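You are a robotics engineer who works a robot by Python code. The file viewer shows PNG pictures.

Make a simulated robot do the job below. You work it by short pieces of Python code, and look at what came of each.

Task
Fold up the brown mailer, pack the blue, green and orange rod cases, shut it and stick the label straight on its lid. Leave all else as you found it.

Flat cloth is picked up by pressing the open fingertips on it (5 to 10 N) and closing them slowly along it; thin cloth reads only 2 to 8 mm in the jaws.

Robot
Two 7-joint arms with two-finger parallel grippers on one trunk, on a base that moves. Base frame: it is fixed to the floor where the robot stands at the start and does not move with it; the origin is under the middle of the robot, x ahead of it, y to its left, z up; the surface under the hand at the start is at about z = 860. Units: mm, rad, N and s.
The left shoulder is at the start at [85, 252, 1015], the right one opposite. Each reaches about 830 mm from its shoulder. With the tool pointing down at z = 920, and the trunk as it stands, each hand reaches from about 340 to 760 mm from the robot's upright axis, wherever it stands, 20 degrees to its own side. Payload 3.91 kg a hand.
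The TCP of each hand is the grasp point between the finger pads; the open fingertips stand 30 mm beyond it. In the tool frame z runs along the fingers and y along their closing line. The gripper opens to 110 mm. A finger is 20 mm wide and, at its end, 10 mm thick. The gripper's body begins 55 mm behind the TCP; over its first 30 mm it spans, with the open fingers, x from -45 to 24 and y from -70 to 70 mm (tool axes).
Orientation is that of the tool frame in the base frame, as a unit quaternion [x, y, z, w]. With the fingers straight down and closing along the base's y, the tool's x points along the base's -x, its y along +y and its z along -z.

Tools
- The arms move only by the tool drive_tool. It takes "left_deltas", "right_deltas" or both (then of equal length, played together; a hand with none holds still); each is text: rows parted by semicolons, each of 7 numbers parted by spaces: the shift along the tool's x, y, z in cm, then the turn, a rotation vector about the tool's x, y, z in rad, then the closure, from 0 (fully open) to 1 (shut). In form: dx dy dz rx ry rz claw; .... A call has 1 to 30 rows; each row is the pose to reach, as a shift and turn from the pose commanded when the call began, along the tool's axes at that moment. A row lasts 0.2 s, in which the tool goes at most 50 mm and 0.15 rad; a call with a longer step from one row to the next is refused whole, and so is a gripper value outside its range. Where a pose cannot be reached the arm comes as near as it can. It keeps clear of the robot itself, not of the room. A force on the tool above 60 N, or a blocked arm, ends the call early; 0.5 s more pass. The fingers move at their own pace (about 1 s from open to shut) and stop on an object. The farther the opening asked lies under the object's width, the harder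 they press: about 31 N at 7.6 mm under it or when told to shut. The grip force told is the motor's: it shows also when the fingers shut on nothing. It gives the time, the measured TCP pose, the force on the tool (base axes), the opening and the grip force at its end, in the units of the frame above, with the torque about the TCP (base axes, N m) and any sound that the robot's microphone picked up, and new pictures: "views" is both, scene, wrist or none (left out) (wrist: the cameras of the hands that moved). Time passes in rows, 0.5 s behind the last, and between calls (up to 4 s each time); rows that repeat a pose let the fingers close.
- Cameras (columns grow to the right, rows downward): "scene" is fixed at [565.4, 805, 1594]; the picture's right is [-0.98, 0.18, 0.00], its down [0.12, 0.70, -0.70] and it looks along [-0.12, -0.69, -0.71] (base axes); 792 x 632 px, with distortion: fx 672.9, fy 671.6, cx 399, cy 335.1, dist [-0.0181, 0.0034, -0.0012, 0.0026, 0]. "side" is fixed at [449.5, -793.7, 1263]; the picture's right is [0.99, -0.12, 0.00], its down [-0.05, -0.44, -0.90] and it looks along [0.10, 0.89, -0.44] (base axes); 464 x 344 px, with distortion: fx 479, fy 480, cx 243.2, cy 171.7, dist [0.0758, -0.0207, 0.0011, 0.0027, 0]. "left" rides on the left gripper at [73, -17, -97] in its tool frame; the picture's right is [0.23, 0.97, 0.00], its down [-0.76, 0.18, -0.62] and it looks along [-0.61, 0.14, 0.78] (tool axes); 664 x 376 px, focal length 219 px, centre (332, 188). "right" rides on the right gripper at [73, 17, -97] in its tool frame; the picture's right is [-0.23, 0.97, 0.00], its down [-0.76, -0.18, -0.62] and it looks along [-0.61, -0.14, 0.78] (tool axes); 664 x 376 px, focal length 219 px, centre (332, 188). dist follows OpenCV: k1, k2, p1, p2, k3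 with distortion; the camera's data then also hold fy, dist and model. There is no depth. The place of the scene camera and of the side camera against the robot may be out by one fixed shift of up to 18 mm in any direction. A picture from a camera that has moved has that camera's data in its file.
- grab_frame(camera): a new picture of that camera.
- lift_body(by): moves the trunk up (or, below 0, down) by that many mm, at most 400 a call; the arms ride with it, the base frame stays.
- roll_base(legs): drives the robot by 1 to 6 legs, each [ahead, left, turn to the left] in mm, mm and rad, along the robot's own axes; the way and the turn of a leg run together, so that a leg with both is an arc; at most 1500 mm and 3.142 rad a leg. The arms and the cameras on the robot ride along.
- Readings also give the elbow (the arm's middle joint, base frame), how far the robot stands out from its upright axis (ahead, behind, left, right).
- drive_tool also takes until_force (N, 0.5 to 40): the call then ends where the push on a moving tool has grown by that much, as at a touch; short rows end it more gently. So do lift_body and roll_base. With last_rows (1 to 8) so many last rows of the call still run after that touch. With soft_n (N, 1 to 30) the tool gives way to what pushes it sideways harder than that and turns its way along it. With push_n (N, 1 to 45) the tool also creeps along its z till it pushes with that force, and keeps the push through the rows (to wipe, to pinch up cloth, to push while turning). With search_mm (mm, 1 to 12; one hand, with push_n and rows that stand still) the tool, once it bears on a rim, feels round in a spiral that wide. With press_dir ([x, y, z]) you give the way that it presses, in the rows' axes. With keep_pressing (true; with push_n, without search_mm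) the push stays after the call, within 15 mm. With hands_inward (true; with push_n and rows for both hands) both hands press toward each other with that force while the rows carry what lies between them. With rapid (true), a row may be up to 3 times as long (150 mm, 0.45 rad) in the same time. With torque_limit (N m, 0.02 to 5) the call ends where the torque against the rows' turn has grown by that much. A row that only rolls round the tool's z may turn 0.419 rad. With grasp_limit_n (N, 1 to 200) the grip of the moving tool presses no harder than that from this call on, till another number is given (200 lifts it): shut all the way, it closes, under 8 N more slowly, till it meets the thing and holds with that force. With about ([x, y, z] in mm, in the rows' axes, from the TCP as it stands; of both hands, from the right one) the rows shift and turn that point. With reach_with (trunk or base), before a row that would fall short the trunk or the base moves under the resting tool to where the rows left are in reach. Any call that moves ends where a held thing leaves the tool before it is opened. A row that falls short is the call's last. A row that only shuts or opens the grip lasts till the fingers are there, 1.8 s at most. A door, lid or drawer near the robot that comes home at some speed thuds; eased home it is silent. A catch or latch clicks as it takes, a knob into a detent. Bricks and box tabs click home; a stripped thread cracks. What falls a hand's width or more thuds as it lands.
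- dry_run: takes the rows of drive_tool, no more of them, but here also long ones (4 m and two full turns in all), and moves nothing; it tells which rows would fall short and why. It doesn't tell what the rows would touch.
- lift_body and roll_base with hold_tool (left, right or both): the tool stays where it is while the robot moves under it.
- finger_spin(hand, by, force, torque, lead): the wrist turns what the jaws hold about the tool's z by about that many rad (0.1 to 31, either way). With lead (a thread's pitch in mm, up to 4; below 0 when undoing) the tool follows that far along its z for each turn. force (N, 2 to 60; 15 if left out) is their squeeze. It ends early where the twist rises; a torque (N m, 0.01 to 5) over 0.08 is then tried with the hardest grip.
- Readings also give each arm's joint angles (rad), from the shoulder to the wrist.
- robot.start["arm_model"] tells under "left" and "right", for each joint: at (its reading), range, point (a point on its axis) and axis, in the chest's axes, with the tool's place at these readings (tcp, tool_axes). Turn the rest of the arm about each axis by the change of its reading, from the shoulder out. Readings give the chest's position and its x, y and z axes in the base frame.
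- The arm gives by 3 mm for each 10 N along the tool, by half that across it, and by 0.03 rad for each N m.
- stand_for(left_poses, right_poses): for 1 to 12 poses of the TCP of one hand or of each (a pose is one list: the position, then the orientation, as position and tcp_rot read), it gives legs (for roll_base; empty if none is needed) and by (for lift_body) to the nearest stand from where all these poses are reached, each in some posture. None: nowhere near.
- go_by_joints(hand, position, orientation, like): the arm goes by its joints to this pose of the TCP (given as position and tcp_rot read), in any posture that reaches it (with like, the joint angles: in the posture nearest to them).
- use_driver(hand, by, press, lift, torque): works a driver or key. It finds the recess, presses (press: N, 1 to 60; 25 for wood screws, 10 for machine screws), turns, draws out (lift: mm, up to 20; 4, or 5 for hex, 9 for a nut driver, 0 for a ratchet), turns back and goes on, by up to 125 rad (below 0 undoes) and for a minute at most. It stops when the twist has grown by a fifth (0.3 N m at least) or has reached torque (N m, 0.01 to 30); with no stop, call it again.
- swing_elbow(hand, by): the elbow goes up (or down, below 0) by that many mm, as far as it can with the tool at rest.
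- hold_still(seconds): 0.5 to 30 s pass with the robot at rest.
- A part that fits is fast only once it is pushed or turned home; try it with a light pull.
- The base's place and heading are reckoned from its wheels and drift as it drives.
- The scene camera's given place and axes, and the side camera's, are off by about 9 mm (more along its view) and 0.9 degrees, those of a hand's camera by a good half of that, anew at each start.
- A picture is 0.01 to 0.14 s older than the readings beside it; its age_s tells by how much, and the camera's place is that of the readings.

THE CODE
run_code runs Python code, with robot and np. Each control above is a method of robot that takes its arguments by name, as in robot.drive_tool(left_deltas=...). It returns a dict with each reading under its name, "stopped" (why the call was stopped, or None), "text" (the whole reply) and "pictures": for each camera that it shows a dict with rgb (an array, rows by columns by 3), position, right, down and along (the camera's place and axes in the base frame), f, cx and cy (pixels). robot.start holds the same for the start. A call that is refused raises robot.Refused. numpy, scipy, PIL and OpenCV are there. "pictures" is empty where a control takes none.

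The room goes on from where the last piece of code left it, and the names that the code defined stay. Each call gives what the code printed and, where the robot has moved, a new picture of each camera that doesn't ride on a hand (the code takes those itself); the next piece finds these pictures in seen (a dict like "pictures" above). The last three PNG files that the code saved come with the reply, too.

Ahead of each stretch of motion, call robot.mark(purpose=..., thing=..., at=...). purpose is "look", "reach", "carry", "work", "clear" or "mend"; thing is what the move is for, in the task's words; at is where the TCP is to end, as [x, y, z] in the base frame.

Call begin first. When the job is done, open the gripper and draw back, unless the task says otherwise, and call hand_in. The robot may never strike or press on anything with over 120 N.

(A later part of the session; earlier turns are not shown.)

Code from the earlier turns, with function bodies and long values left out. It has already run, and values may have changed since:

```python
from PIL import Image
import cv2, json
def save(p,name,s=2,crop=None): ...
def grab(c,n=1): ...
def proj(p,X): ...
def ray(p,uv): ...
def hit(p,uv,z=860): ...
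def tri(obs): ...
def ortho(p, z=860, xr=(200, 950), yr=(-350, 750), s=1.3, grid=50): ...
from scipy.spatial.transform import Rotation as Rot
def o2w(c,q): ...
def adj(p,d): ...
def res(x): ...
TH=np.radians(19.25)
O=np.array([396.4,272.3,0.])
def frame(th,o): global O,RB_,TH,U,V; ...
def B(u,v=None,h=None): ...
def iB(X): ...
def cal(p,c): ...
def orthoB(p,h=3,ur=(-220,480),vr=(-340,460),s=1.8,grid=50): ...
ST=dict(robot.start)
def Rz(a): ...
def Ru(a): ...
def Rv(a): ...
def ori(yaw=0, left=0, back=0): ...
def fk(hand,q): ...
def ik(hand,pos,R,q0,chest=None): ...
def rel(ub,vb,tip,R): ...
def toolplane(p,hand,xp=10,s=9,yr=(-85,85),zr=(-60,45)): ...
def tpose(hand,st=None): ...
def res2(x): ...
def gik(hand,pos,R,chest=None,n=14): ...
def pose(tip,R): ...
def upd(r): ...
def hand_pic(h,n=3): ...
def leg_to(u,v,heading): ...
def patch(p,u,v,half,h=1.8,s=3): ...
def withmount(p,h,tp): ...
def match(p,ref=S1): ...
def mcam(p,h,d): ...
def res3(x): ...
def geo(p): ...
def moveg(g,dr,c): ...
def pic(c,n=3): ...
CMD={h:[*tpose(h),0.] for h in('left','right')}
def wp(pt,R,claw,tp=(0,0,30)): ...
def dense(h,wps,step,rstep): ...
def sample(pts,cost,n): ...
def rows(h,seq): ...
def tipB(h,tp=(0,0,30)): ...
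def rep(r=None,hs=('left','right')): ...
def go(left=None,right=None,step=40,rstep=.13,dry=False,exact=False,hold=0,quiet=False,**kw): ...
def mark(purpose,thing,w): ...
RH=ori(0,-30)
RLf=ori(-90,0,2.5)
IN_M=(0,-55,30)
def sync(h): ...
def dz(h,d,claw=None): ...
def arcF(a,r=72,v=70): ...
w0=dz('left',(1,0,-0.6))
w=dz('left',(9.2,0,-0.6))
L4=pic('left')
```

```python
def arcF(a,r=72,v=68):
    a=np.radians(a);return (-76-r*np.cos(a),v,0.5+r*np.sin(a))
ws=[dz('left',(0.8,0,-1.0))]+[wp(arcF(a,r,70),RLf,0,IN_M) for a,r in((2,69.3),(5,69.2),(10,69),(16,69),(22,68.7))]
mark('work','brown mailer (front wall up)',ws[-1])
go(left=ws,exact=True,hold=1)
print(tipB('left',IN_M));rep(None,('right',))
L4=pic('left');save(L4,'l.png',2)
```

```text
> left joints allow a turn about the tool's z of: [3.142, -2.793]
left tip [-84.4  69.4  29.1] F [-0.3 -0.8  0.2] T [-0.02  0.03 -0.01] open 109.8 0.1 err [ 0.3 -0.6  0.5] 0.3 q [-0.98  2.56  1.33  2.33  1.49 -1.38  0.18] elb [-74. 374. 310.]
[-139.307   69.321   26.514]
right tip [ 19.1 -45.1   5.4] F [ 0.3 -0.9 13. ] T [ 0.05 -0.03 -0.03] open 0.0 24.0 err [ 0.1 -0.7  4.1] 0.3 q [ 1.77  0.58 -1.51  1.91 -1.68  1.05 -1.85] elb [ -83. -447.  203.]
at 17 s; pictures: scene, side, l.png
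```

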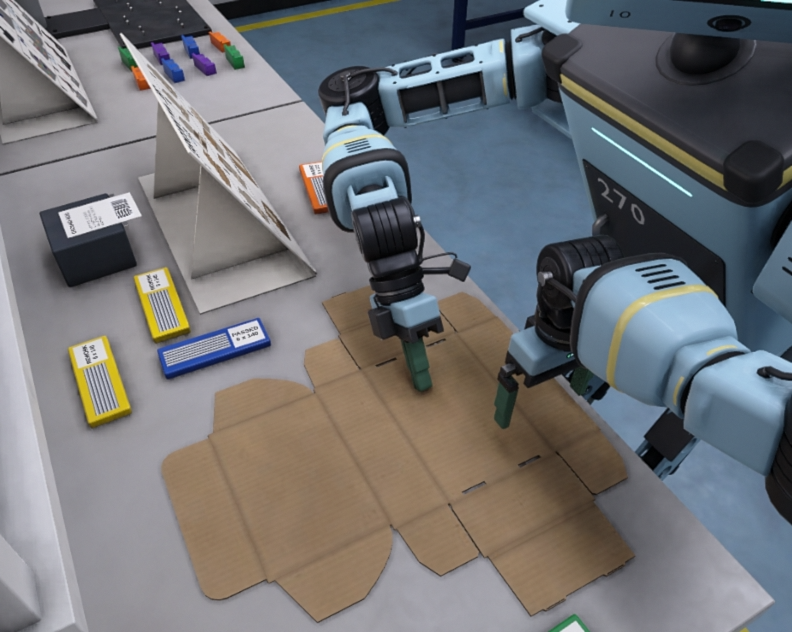

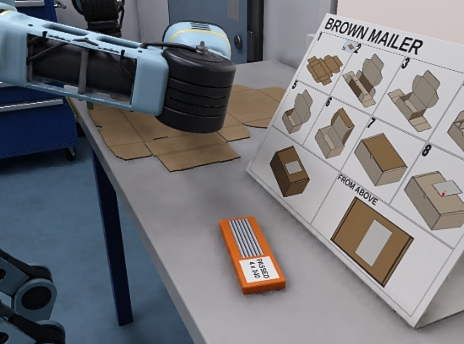

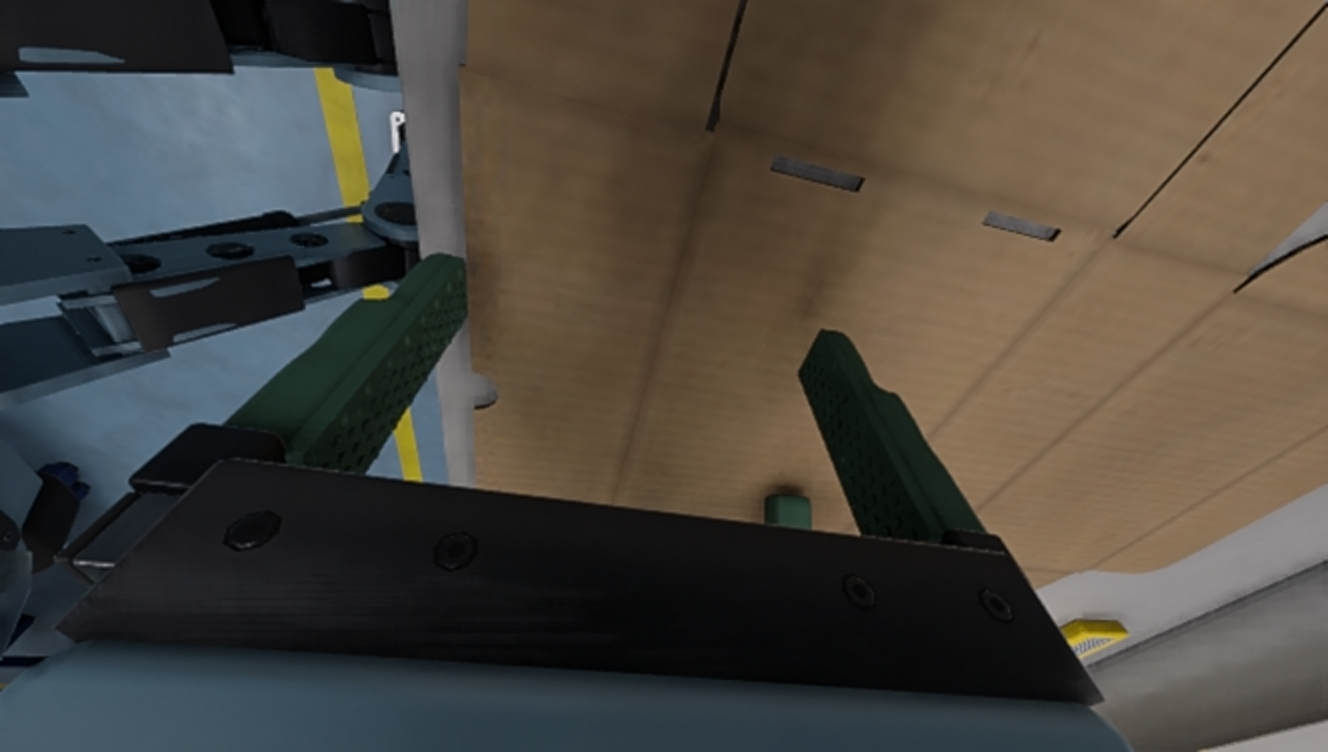

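```python
R4=pic('right');S4=pic('scene')
Image.fromarray(np.hstack([orthoB(L4,1.8,(-180,100),(-60,160),3.3,10),orthoB(R4,1.8,(-100,180),(-160,60),3.3,10)])).save('a.png')
Image.fromarray(orthoB(S4,1.8,(-200,420),(-320,320),2.2)).save('b.png')
```

```text
at 17 s; pictures: a.png, b.png
```

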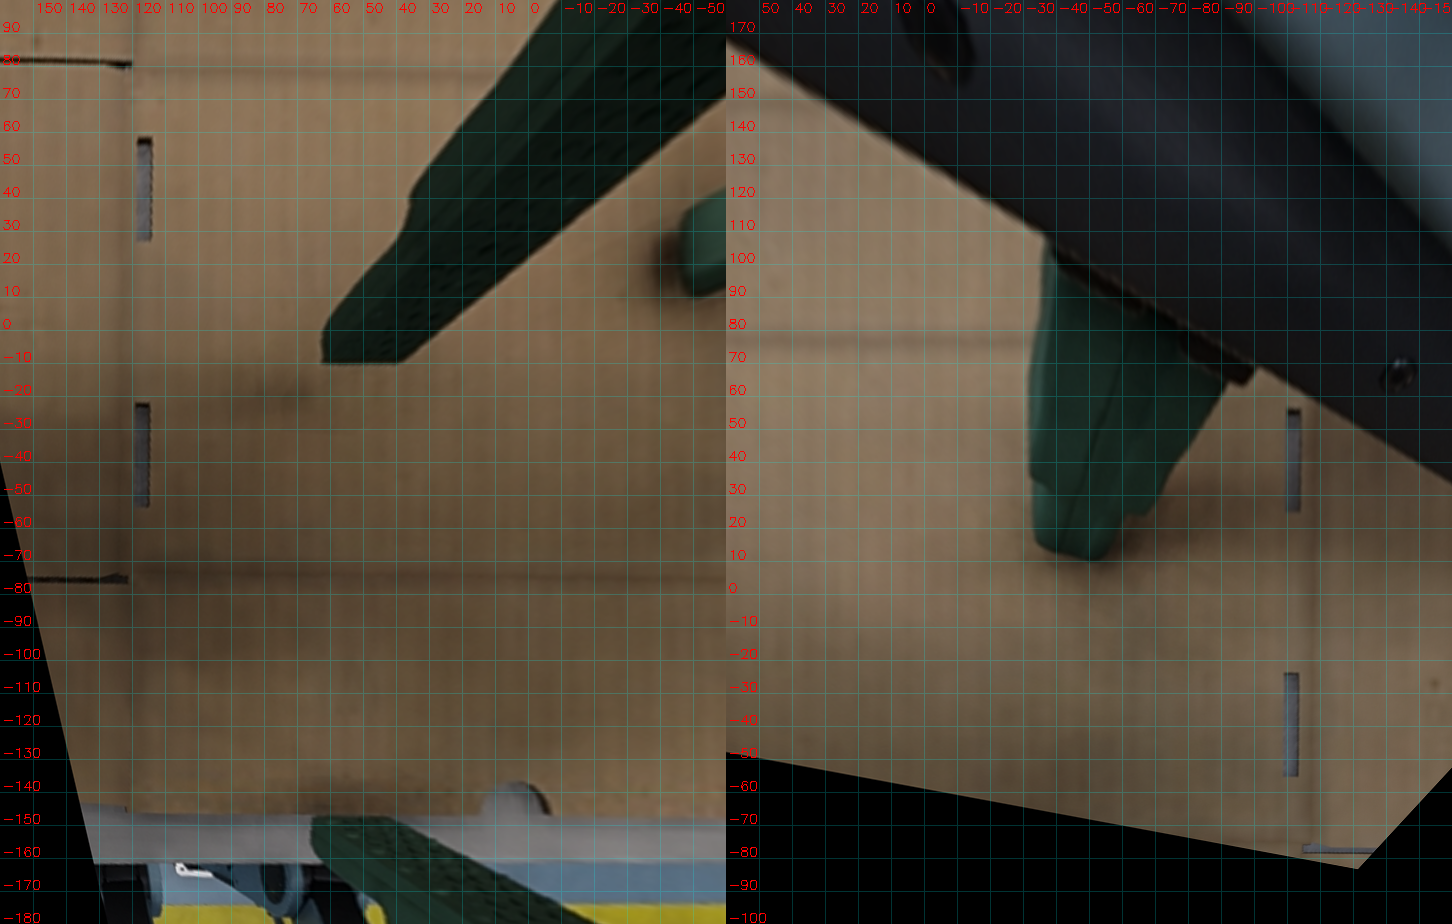

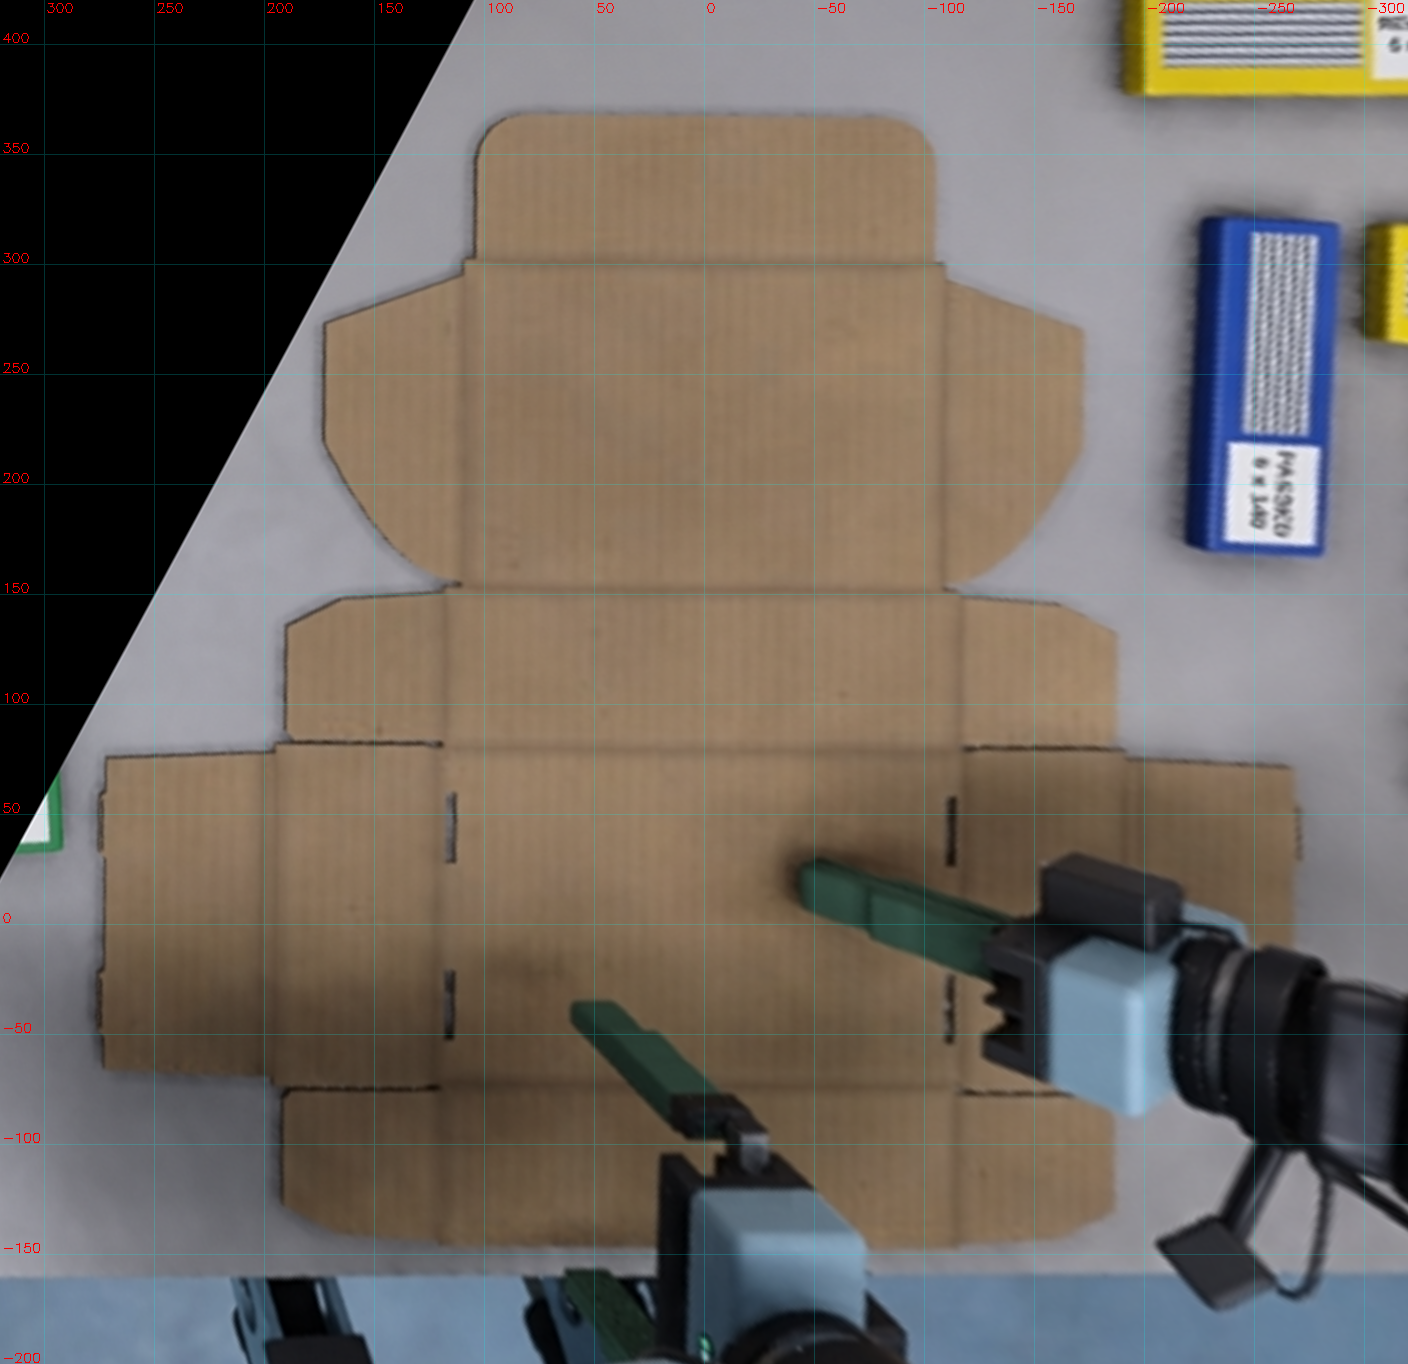

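```python
def shift_frame(du,dv,deg):frame(TH+np.radians(deg),(O+du*U+dv*V)[:2])
shift_frame(1.45,2.35,-0.45)
ws=[wp((-153,60,14),RLf,0,IN_M),wp((-153,55,2),RLf,0,IN_M),wp((-152.5,55,-1.6),RLf,0,IN_M)]
mark('mend','brown mailer (front wall edge)',ws[-1])
go(left=ws,right=[dz('right',(0,0,-4.5))],step=8,hold=1)
print(tipB('left',IN_M))
```

```text
> left hand out of reach, approached as far as the arm can: row 3 (row 3: joint 1, 2 at its end (1 is at the shoulder); short by 6.0 mm and 0.0 rad)
  > left joints allow a turn about the tool's z of: [3.142, -2.793]
  > right joints allow a turn about the tool's z of: [4.887, -1.047]
left tip [-95.7  60.4  20.7] F [-0.6 -0.4 -0.2] T [0.02 0.02 0.03] open 109.8 0.2 err [ 1.8  5.4 19.9] 0.2 q [-1.15  2.56  1.47  2.34  1.41 -1.52  0.2 ] elb [-74. 369. 265.]
right tip [ 19.  -46.9   6.2] F [-3.2 -1.4 14.5] T [ 0.08  0.04 -0.05] open 0.0 24.0 err [ 1.2 -0.3  9.3] 0.4 q [ 1.77  0.58 -1.51  1.91 -1.67  1.05 -1.85] elb [ -81. -451.  205.]
[-150.633   60.329   18.2  ]
at 18 s; pictures: scene, side
```

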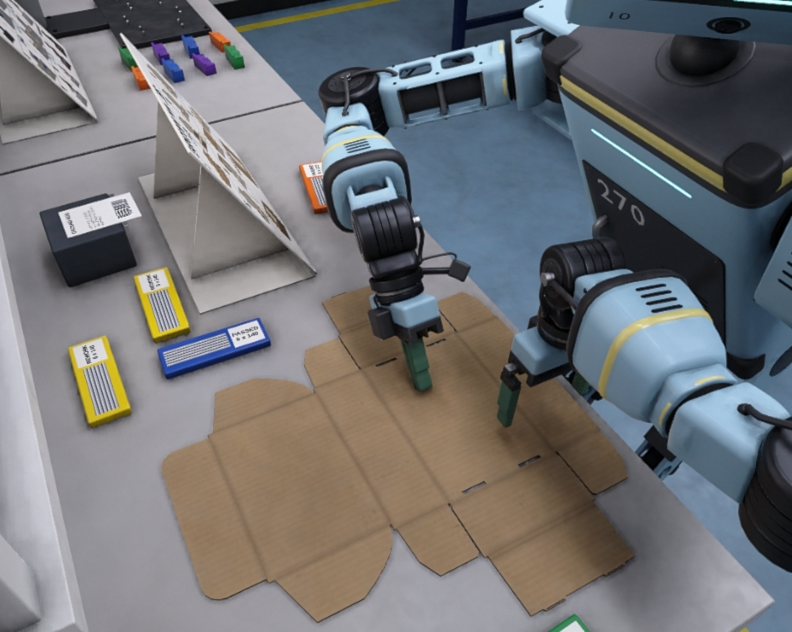

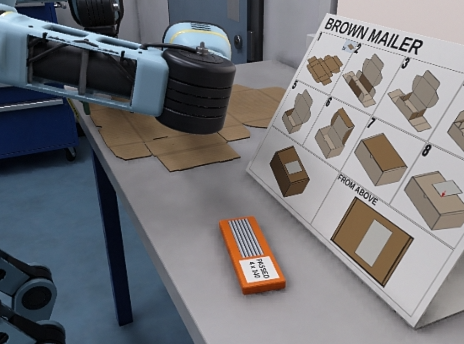

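```python
sync('left')
def chest():return np.array(ST['chest position']),np.array(ST['chest axes']).T
def fkB(h,q):
    cp,cR=chest();p,R,pts,_=fk(h,q);return iB(cR@(p+30*R[:,2])+cp),RB_.T@cR@R,np.array([iB(a) for a in pts@cR.T+cp])
print(ST['chest position'],ST['trunk travel left (down, up)'],fkB('left',ST['left_joint angles'])[0],tipB('left'))
wa=wp((-160,170,110),RLf,0,IN_M);wb=wp((-160,90,80),RLf,0,IN_M)
qa=ik('left',wa[0],wa[1],ST['left_joint angles'],chest())[0];print(qa)
for g in gik('left',wb[0],wb[1],chest(),16)[:8]:
    print(g[0],g[1],iB(g[2]).round())
for q0 in([2.1,.5,-1.7,2.35,1.5,-1.4,.3],[2.1,.5,-1.7,2.35,-1.6,1.4,-2.8]):
    qb,e,_=ik('left',wb[0],wb[1],q0,chest());print(qb,e)
    for t in np.linspace(0,1,7):
        a,R,pts=fkB('left',qa+(qb-qa)*t);print('  ',a.round(),pts[3].round())
```

```text
[44.7, 108.7, 1147.6] [-402.0, 113.0] [-95.91   61.268  20.85 ] [-95.692  60.423  20.732]
[-0.277  2.283  0.886  2.483  1.855 -1.175 -0.181]
0.09 [ 2.    0.68 -1.45  2.42  1.59 -1.66  0.16] [-94. 397. 274.]
0.09 [ 1.81  0.65 -1.25  2.42  1.54 -1.83  0.16] [-93. 388. 224.]
0.03 [-0.58  2.54  1.13  2.42  1.74 -1.18  0.12] [-115.  377.  414.]
0.03 [ 1.92  0.67 -1.37  2.42 -1.57  1.73 -2.97] [-93. 394. 254.]
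0.03 [ 1.89  0.66 -1.34  2.42 -1.58  1.76 -2.97] [-92. 392. 246.]
0.03 [-0.57  2.54  1.13  2.42  1.74 -1.18  0.12] [-115.  377.  414.]
0.03 [ 1.94  0.67 -1.38  2.42 -1.57  1.72 -2.97] [-93. 394. 257.]
0.03 [ 1.65  0.59 -1.1   2.42  1.5  -1.98  0.15] [-96. 375. 183.]
[ 1.849  0.656 -1.293  2.419  1.552 -1.796  0.161] 0.007518381831752904
   [-105.  170.  112.] [-199.  447.  439.]
   [-93. 262. 126.] [-289.  504.  413.]
   [-104.  294.  111.] [-340.  537.  339.]
   [-106.  266.   85.] [-331.  540.  250.]
   [-102.  198.   72.] [-267.  514.  188.]
   [-103.  129.   76.] [-174.  462.  182.]
   [-105.   90.   82.] [-93. 391. 235.]
[ 1.933  0.669 -1.377  2.421 -1.57   1.726 -2.972] 1.0674471411590125
   [-105.  170.  112.] [-199.  447.  439.]
   [ 22. 184. 192.] [-291.  504.  414.]
   [ 38. 174. 295.] [-342.  537.  340.]
   [-39. 118. 335.] [-331.  540.  253.]
   [-147.   53.  278.] [-264.  515.  195.]
   [-191.   41.  152.] [-171.  464.  195.]
   [-105.   90.   82.] [-93. 394. 256.]
at 18 s; pictures: none, as the robot has not moved
```

```python
def gbj(h,w,like):
    r=upd(robot.go_by_joints(hand=h,position=[float(a) for a in w[0]],orientation=[float(a) for a in Rot.from_matrix(w[1]).as_quat()],like=[float(a) for a in like]))
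    CMD[h]=[w[0],w[1],CMD[h][2]];rep(r);return r
wa=wp((-158,120,95),RLf,0,IN_M);wb=wp((-155,60,70),RLf,0,IN_M)
mark('mend','left arm posture',wb)
go(left=[wa],quiet=True)
gbj('left',wb,[2.05,.62,-1.5,2.38,1.56,-1.65,.2])
```

```text
left tip [-99.3  59.9  71.7] F [-0.7  0.   0.1] T [ 0.02 -0.01  0.01] open 109.8 0.0 err [ 0.7 -0.  -0.7] 0.1 q [ 2.    0.58 -1.48  2.36  1.56 -1.65  0.21] elb [-74. 366. 270.]
right tip [ 20.3 -46.    6.4] F [-0.  -0.7 16.2] T [ 0.12 -0.03  0.02] open 0.0 23.5 err [2.4 0.5 9.5] 0.5 q [ 1.78  0.58 -1.51  1.91 -1.67  1.04 -1.86] elb [ -82. -449.  203.]
at 25 s; pictures: scene, side
```

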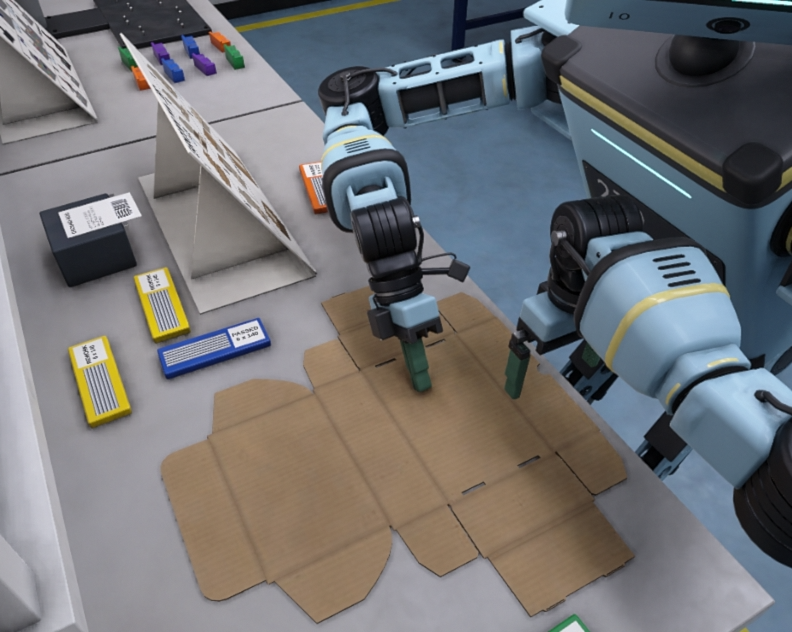

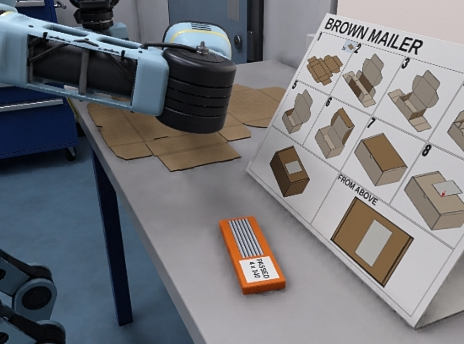

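```python
ws=[wp((-154,48,5),RLf,0,IN_M)]
mark('reach','brown mailer (front wall edge)',ws[-1])
go(left=ws,right=[dz('right',(0,0,-6))],step=20)
print(tipB('left',IN_M))
L4=pic('left');R4=pic('right')
Image.fromarray(np.hstack([orthoB(L4,1.8,(-180,100),(-60,160),3.3,10),orthoB(R4,1.8,(-100,180),(-160,60),3.3,10)])).save('a.png')
```

```text
> left joints allow a turn about the tool's z of: [3.142, -2.793]
  > right joints allow a turn about the tool's z of: [4.887, -1.047]
left tip [-100.7   48.9    6.2] F [ 0.4  0.2 -0.2] T [ 0.01  0.02 -0.01] open 109.8 0.0 err [-1.6  1.  -1.2] 0.3 q [ 1.87  0.54 -1.6   2.33  1.35 -1.6   0.22] elb [-72. 353. 225.]
right tip [ 20.6 -46.6   4.6] F [-0.1 -1.5 24.3] T [0.08 0.05 0.05] open 0.0 24.0 err [ 2.6 -0.2 13.6] 0.9 q [ 1.77  0.58 -1.51  1.91 -1.67  1.04 -1.86] elb [ -80. -453.  198.]
[-155.698   48.777    4.026]
at 26 s; pictures: scene, side, a.png
```

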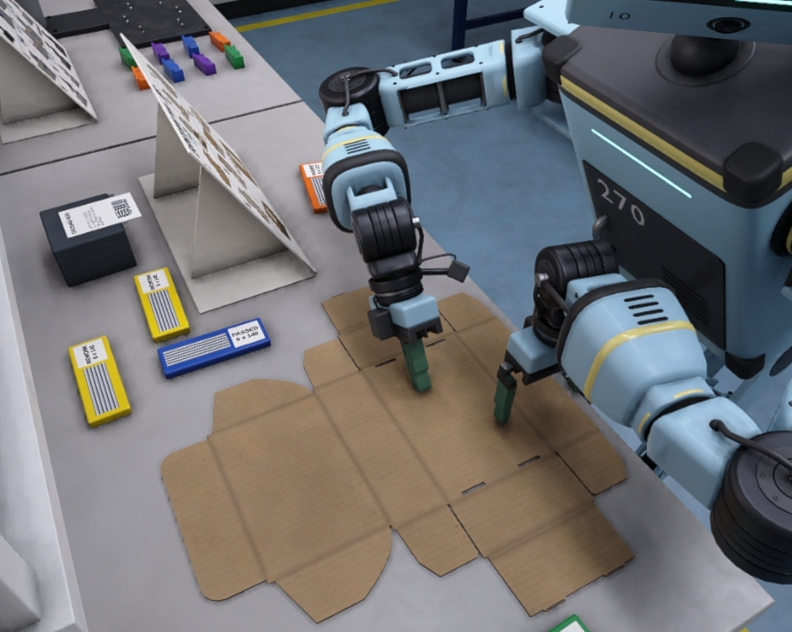

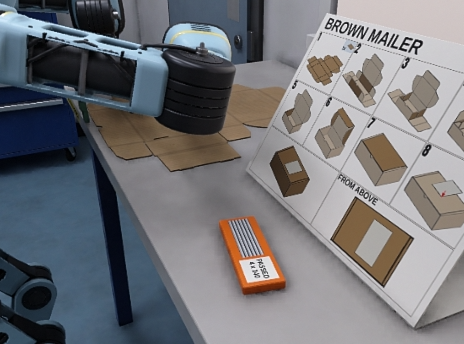

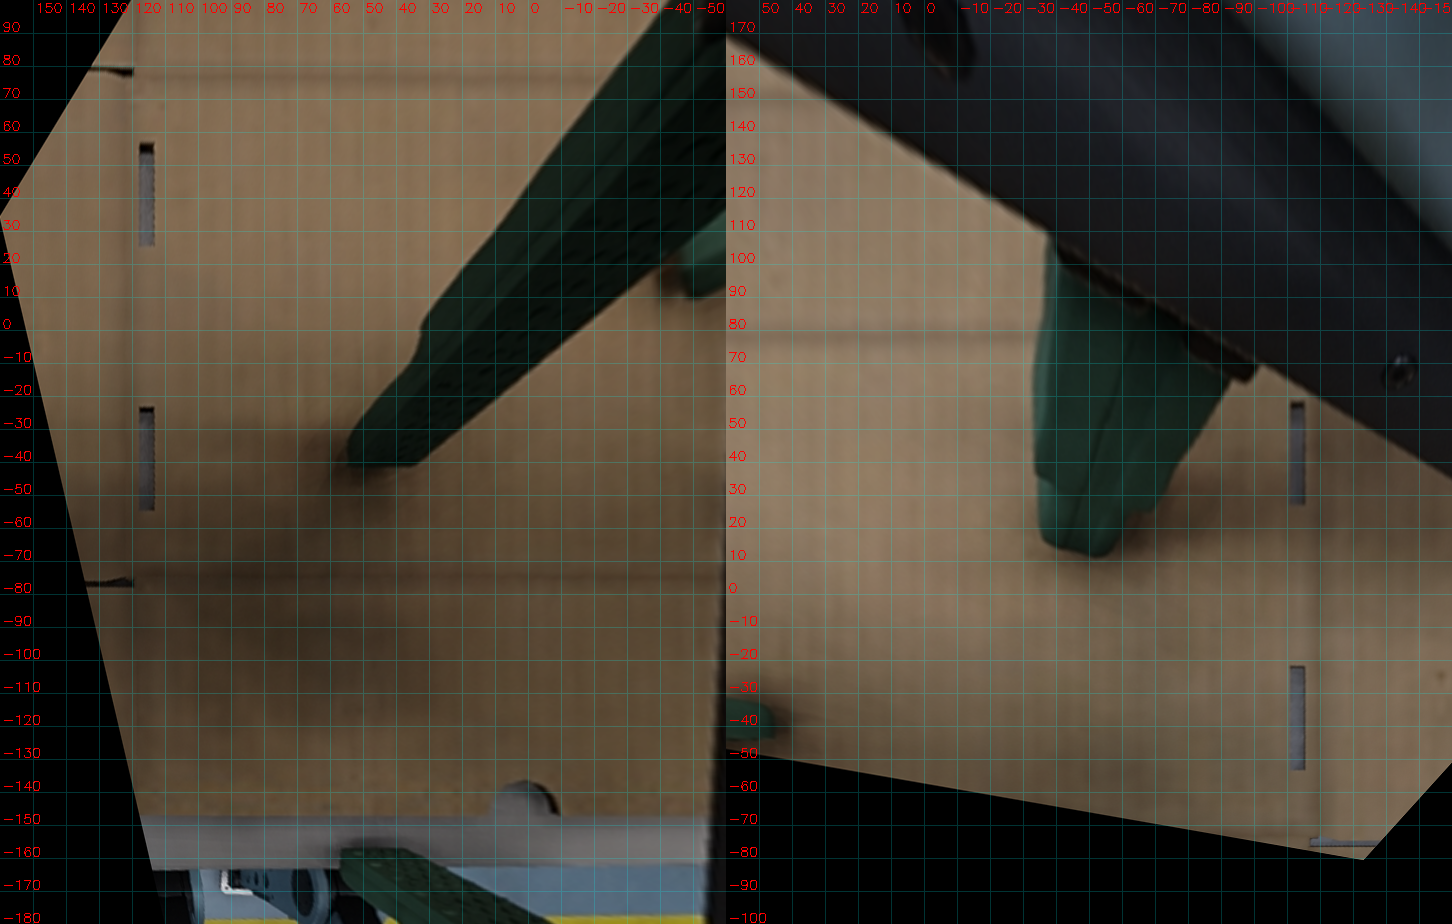

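```python
shift_frame(1.3,1.0,0)
sync('left')
ws=[dz('left',(3,0,-4)),dz('left',(5,0,-5.8)),dz('left',(8.5,0,-5.8)),dz('left',(12,0,-5.8))]
mark('work','brown mailer (front wall edge)',ws[-1])
go(left=ws,exact=True,hold=2)
print(tipB('left',IN_M));rep(None,('right',))
L4=pic('left');save(L4,'l.png',4,(150,40,400,280))
```

```text
> left joints allow a turn about the tool's z of: [3.142, -2.967]
left tip [-93.6  46.4   1.9] F [-9.1  1.1  2.9] T [ 0.03  0.45 -0.05] open 109.8 0.5 err [-3.1 -1.5  1.5] 0.9 q [ 1.86  0.54 -1.6   2.28  1.35 -1.58  0.16] elb [-73. 357. 226.]
[-148.598   46.581    0.566]
right tip [ 19.2 -47.5   4.7] F [ 0.7 -0.6 23.1] T [ 0.15 -0.01  0.01] open 0.0 23.8 err [ 2.5 -0.1 13.7] 0.9 q [ 1.77  0.58 -1.51  1.91 -1.67  1.04 -1.86] elb [ -81. -454.  198.]
at 28 s; pictures: scene, side, l.png
```

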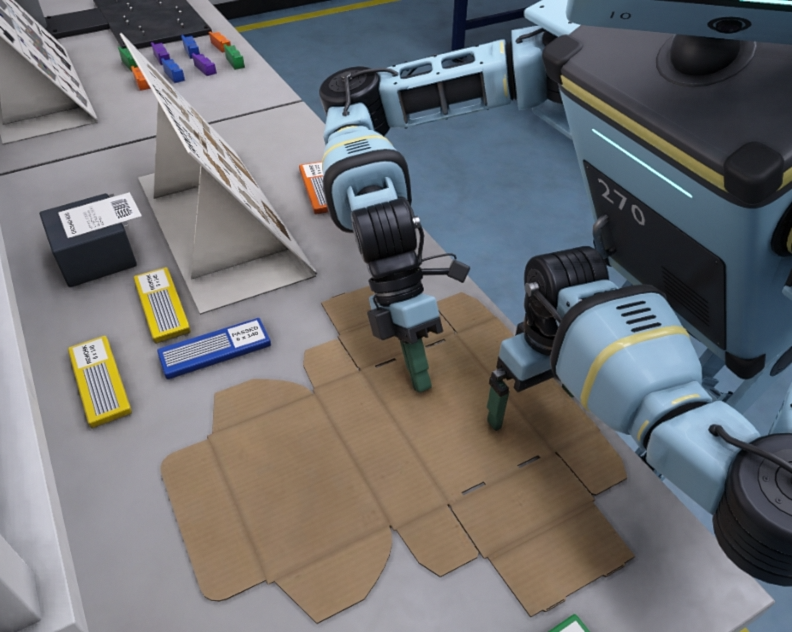

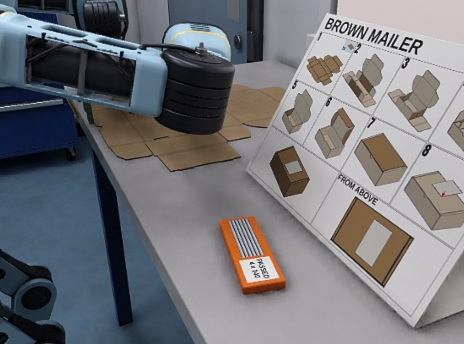

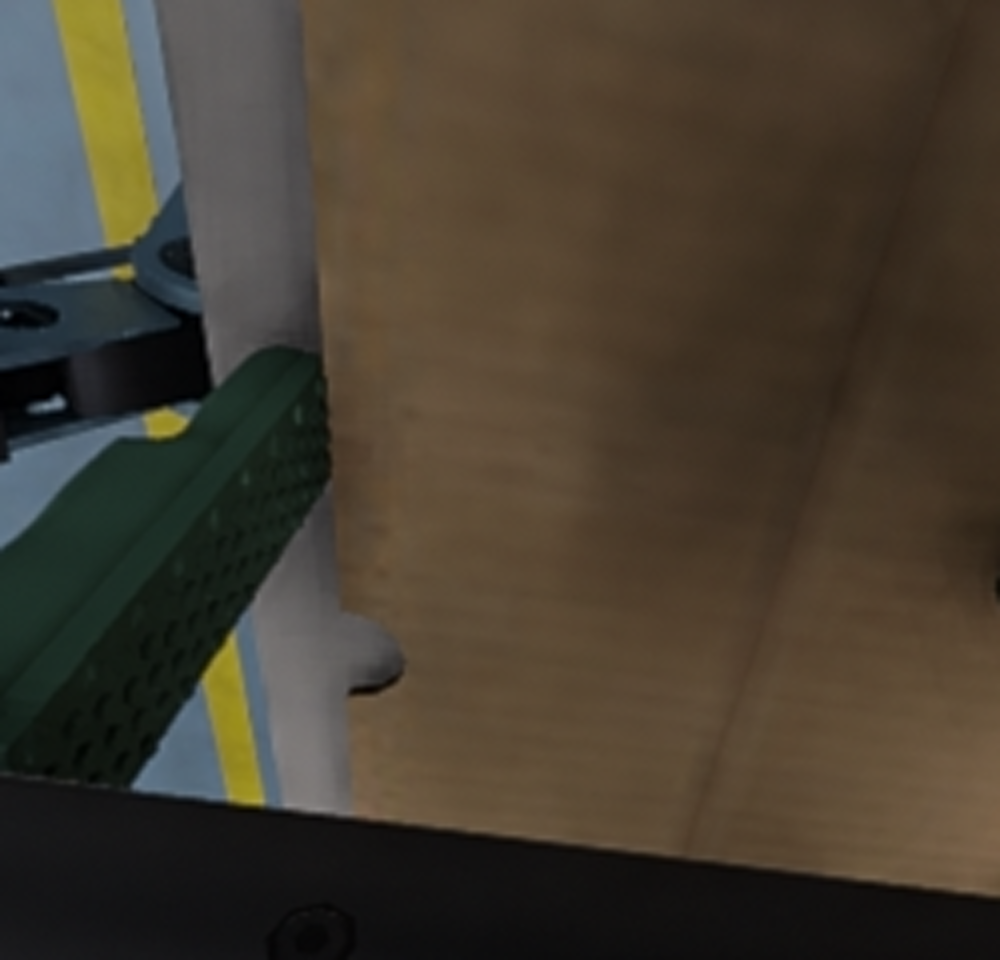

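```python
ws=[dz('left',(73-np.sqrt(73**2-max(h-1.5,0)**2),0,h)) for h in(2.5,5,9,14,20)]
mark('work','brown mailer (front wall up)',ws[-1])
go(left=ws,exact=True,hold=1)
print(tipB('left',IN_M));rep(None,('right',))
L4=pic('left');save(L4,'l.png',2)
```

```text
> left joints allow a turn about the tool's z of: [3.142, -2.967]
left tip [-89.6  48.   21.5] F [-8.1  4.  -1.2] T [ 0.13  0.11 -0.18] open 109.8 0.1 err [-1.7 -0.1  1.1] 0.8 q [ 1.89  0.54 -1.57  2.28  1.4  -1.61  0.16] elb [-72. 353. 234.]
[-144.552   48.425   19.727]
right tip [ 18.7 -47.9   4.6] F [ 2.  -2.6 23.1] T [ 0.13 -0.07 -0.01] open 0.0 24.4 err [ 1.9 -0.4 13.7] 0.9 q [ 1.77  0.58 -1.51  1.91 -1.68  1.04 -1.86] elb [ -81. -454.  198.]
at 29 s; pictures: scene, side, l.png
```

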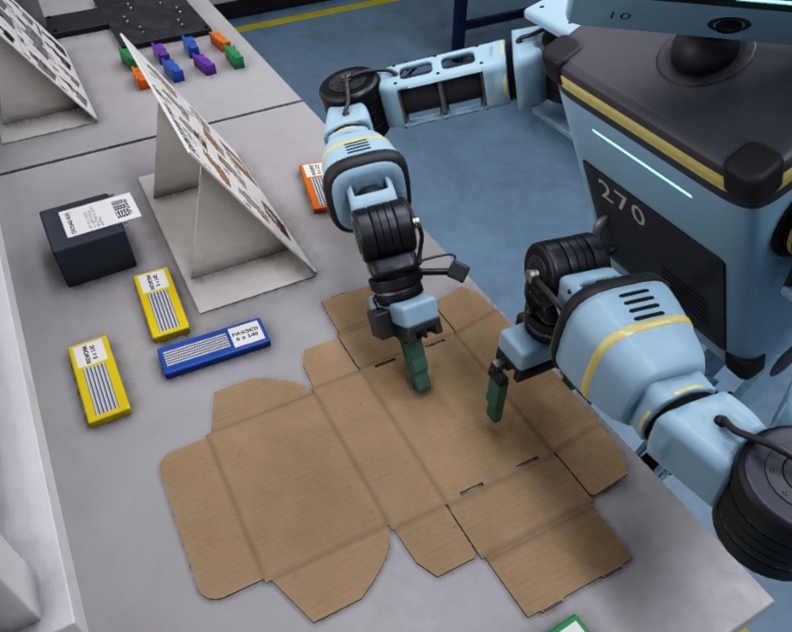

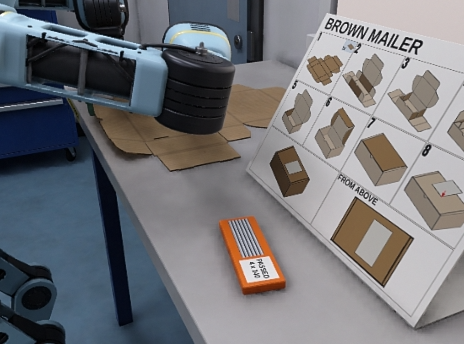

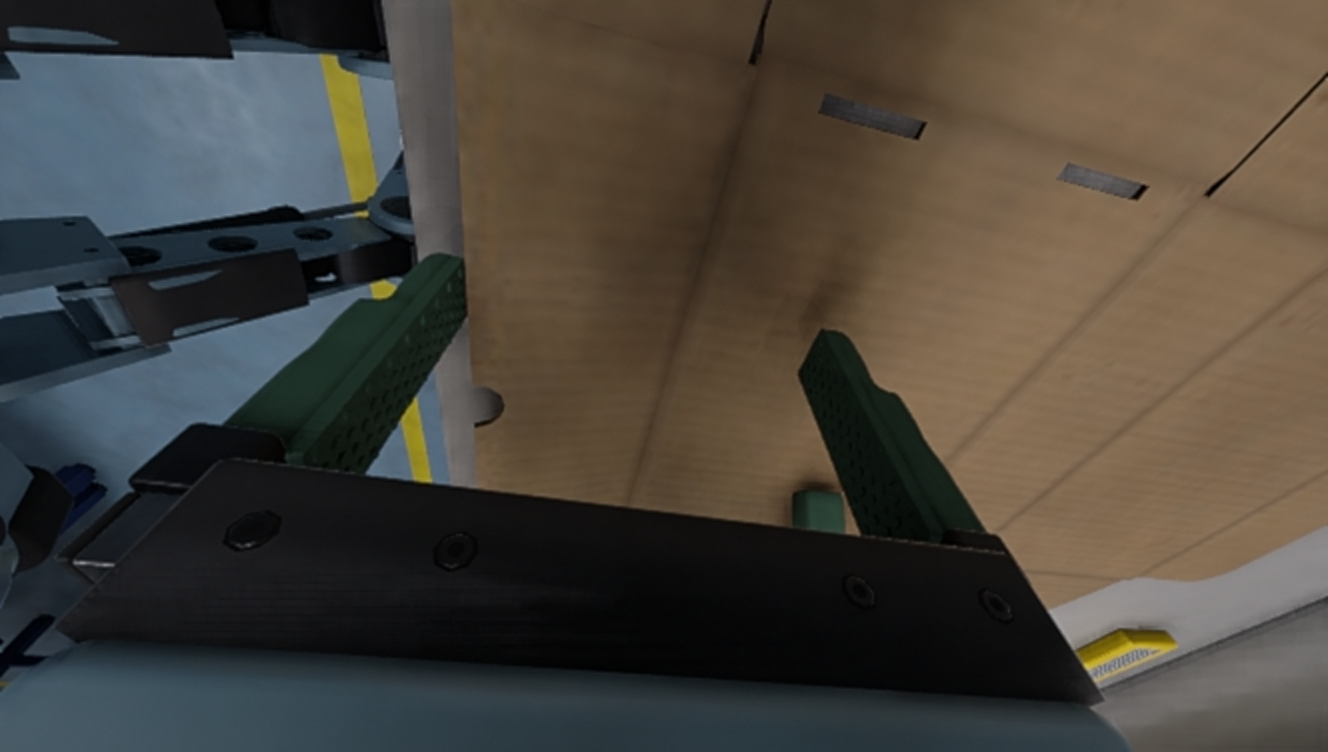

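```python
def arcF(a,r,v=48):
    a=np.radians(a);return (-75.5-r*np.cos(a),v,0.3+r*np.sin(a))
print(iB(CMD['left'][0]+CMD['left'][1]@np.array(IN_M)))
ws=[wp(arcF(a,r),RLf,0,IN_M) for a,r in((22,70.3),(30,70.3),(38,70.2),(46,70),(54,69),(63,66),(73,63),(84,61),(95,60),(105,60),(115,60),(125,60))]
mark('work','brown mailer (front wall up)',ws[-1])
go(left=ws,exact=True,hold=2)
print(tipB('left',IN_M));rep(None,('right',))
L4=pic('left');save(L4,'l.png',2)
```

```text
[-142.615   47.777   18.226]
  > left joints allow a turn about the tool's z of: [2.793, -3.142]
left tip [12.3 44.9 56.6] F [-2.4  0.7  3.7] T [ 0.03  0.27 -0.1 ] open 109.8 0.1 err [-1.4 -3.2  4.8] 0.6 q [ 1.97  0.51 -1.5   1.94  1.49 -1.62 -0.15] elb [-67. 347. 260.]
[-42.669  45.335  54.613]
right tip [ 18.7 -47.8   4.7] F [ 1.2 -2.  24.7] T [ 0.13 -0.06  0.01] open 0.0 23.8 err [ 1.9 -0.4 13.7] 1.0 q [ 1.77  0.58 -1.51  1.91 -1.68  1.04 -1.86] elb [ -81. -454.  198.]
at 32 s; pictures: scene, side, l.png
```

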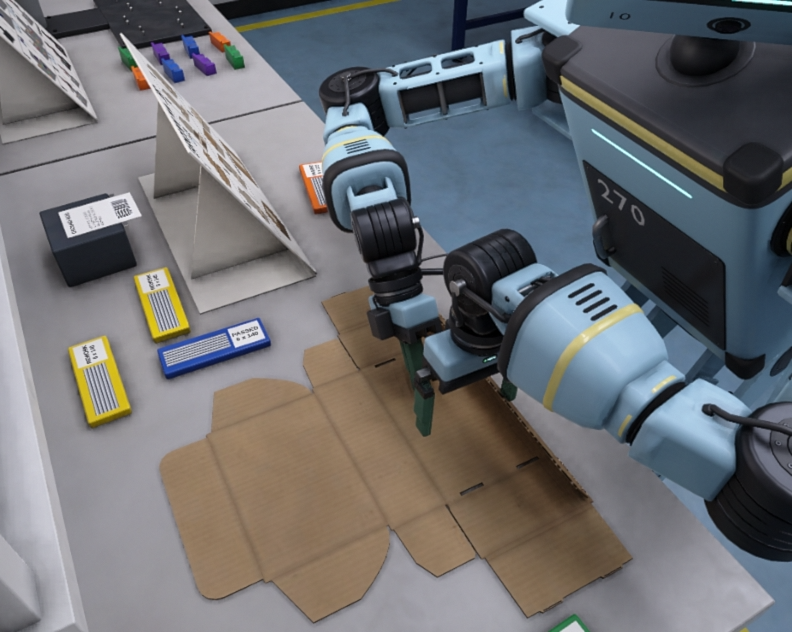

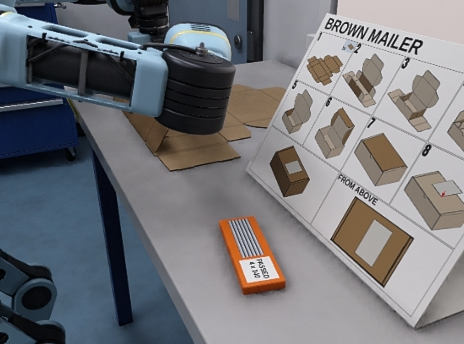

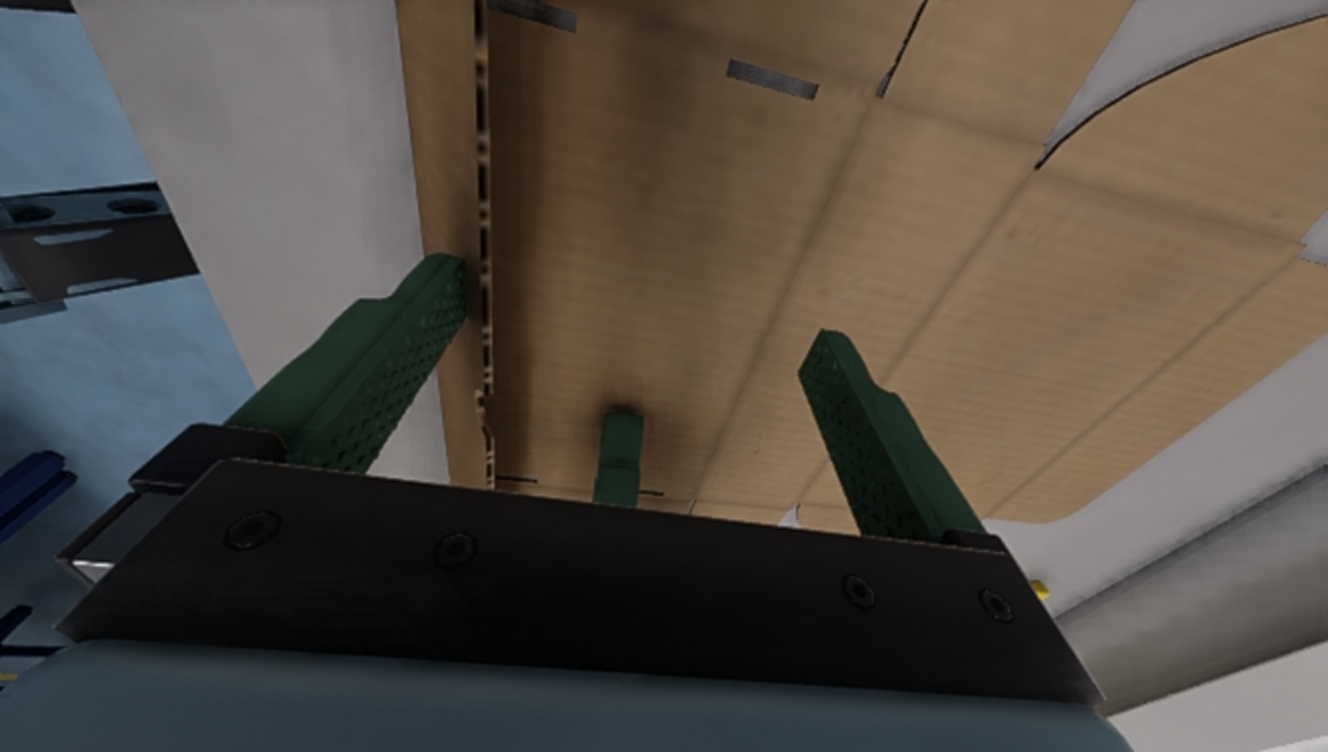

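```python
def drawB(p,lines,s=2,col=(255,0,0),im=None):
    if im is None: im=cv2.resize(p['rgb'],None,fx=s,fy=s,interpolation=cv2.INTER_CUBIC)
    for ln in lines:
        Wd=np.array([B(q) for q in ln]);
        Wd=np.concatenate([np.linspace(a,b,8) for a,b in zip(Wd,Wd[1:])]) if len(Wd)>1 else Wd
        ok=((Wd-p['position'])@p['along'])>5;uv=(proj(p,Wd[ok])+.5)*s-.5
        if len(uv)>1:cv2.polylines(im,[np.clip(uv*8,-1e6,1e6).round().astype(np.int32)],False,col,1,cv2.LINE_AA,3)
    return im
def topF(a):a=np.radians(a);return [(-75.5-73*np.cos(a),v,1+73*np.sin(a)) for v in(-118,118)]
mark('clear','brown mailer (front wall)',wp(arcF(85,60),RLf,0,IN_M))
go(left=[wp(arcF(a,60),RLf,0,IN_M) for a in(115,105)],exact=True,hold=2);print(tipB('left',IN_M))
L5=pic('left')
go(left=[wp(arcF(a,60),RLf,0,IN_M) for a in(95,85)],exact=True,hold=2);print(tipB('left',IN_M))
L6=pic('left')
for n,p in(('a.png',L5),('b.png',L6)):Image.fromarray(drawB(p,[topF(a) for a in(70,80,90,100,110,120)])).save(n)
```

```text
> left joints allow a turn about the tool's z of: [2.793, -3.142]
left tip [-3.2 45.6 63.4] F [-2.7 -0.8 -1.1] T [-0.02  0.06  0.01] open 109.8 0.1 err [ 1.8 -2.5  2.8] 0.4 q [ 1.99  0.52 -1.51  2.02  1.51 -1.62 -0.09] elb [-68. 350. 267.]
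[-58.17   45.871  60.962]
  > left joints allow a turn about the tool's z of: [2.967, -2.967]
left tip [-24.3  46.2  64. ] F [-0.8 -0.4  0.8] T [-0.02  0.02 -0.02] open 109.8 0.1 err [ 1.4 -1.9  1.6] 0.2 q [ 1.99  0.53 -1.5   2.09  1.51 -1.63 -0.02] elb [-68. 353. 267.]
[-79.256  46.349  61.563]
at 34 s; pictures: scene, side, a.png, b.png
```

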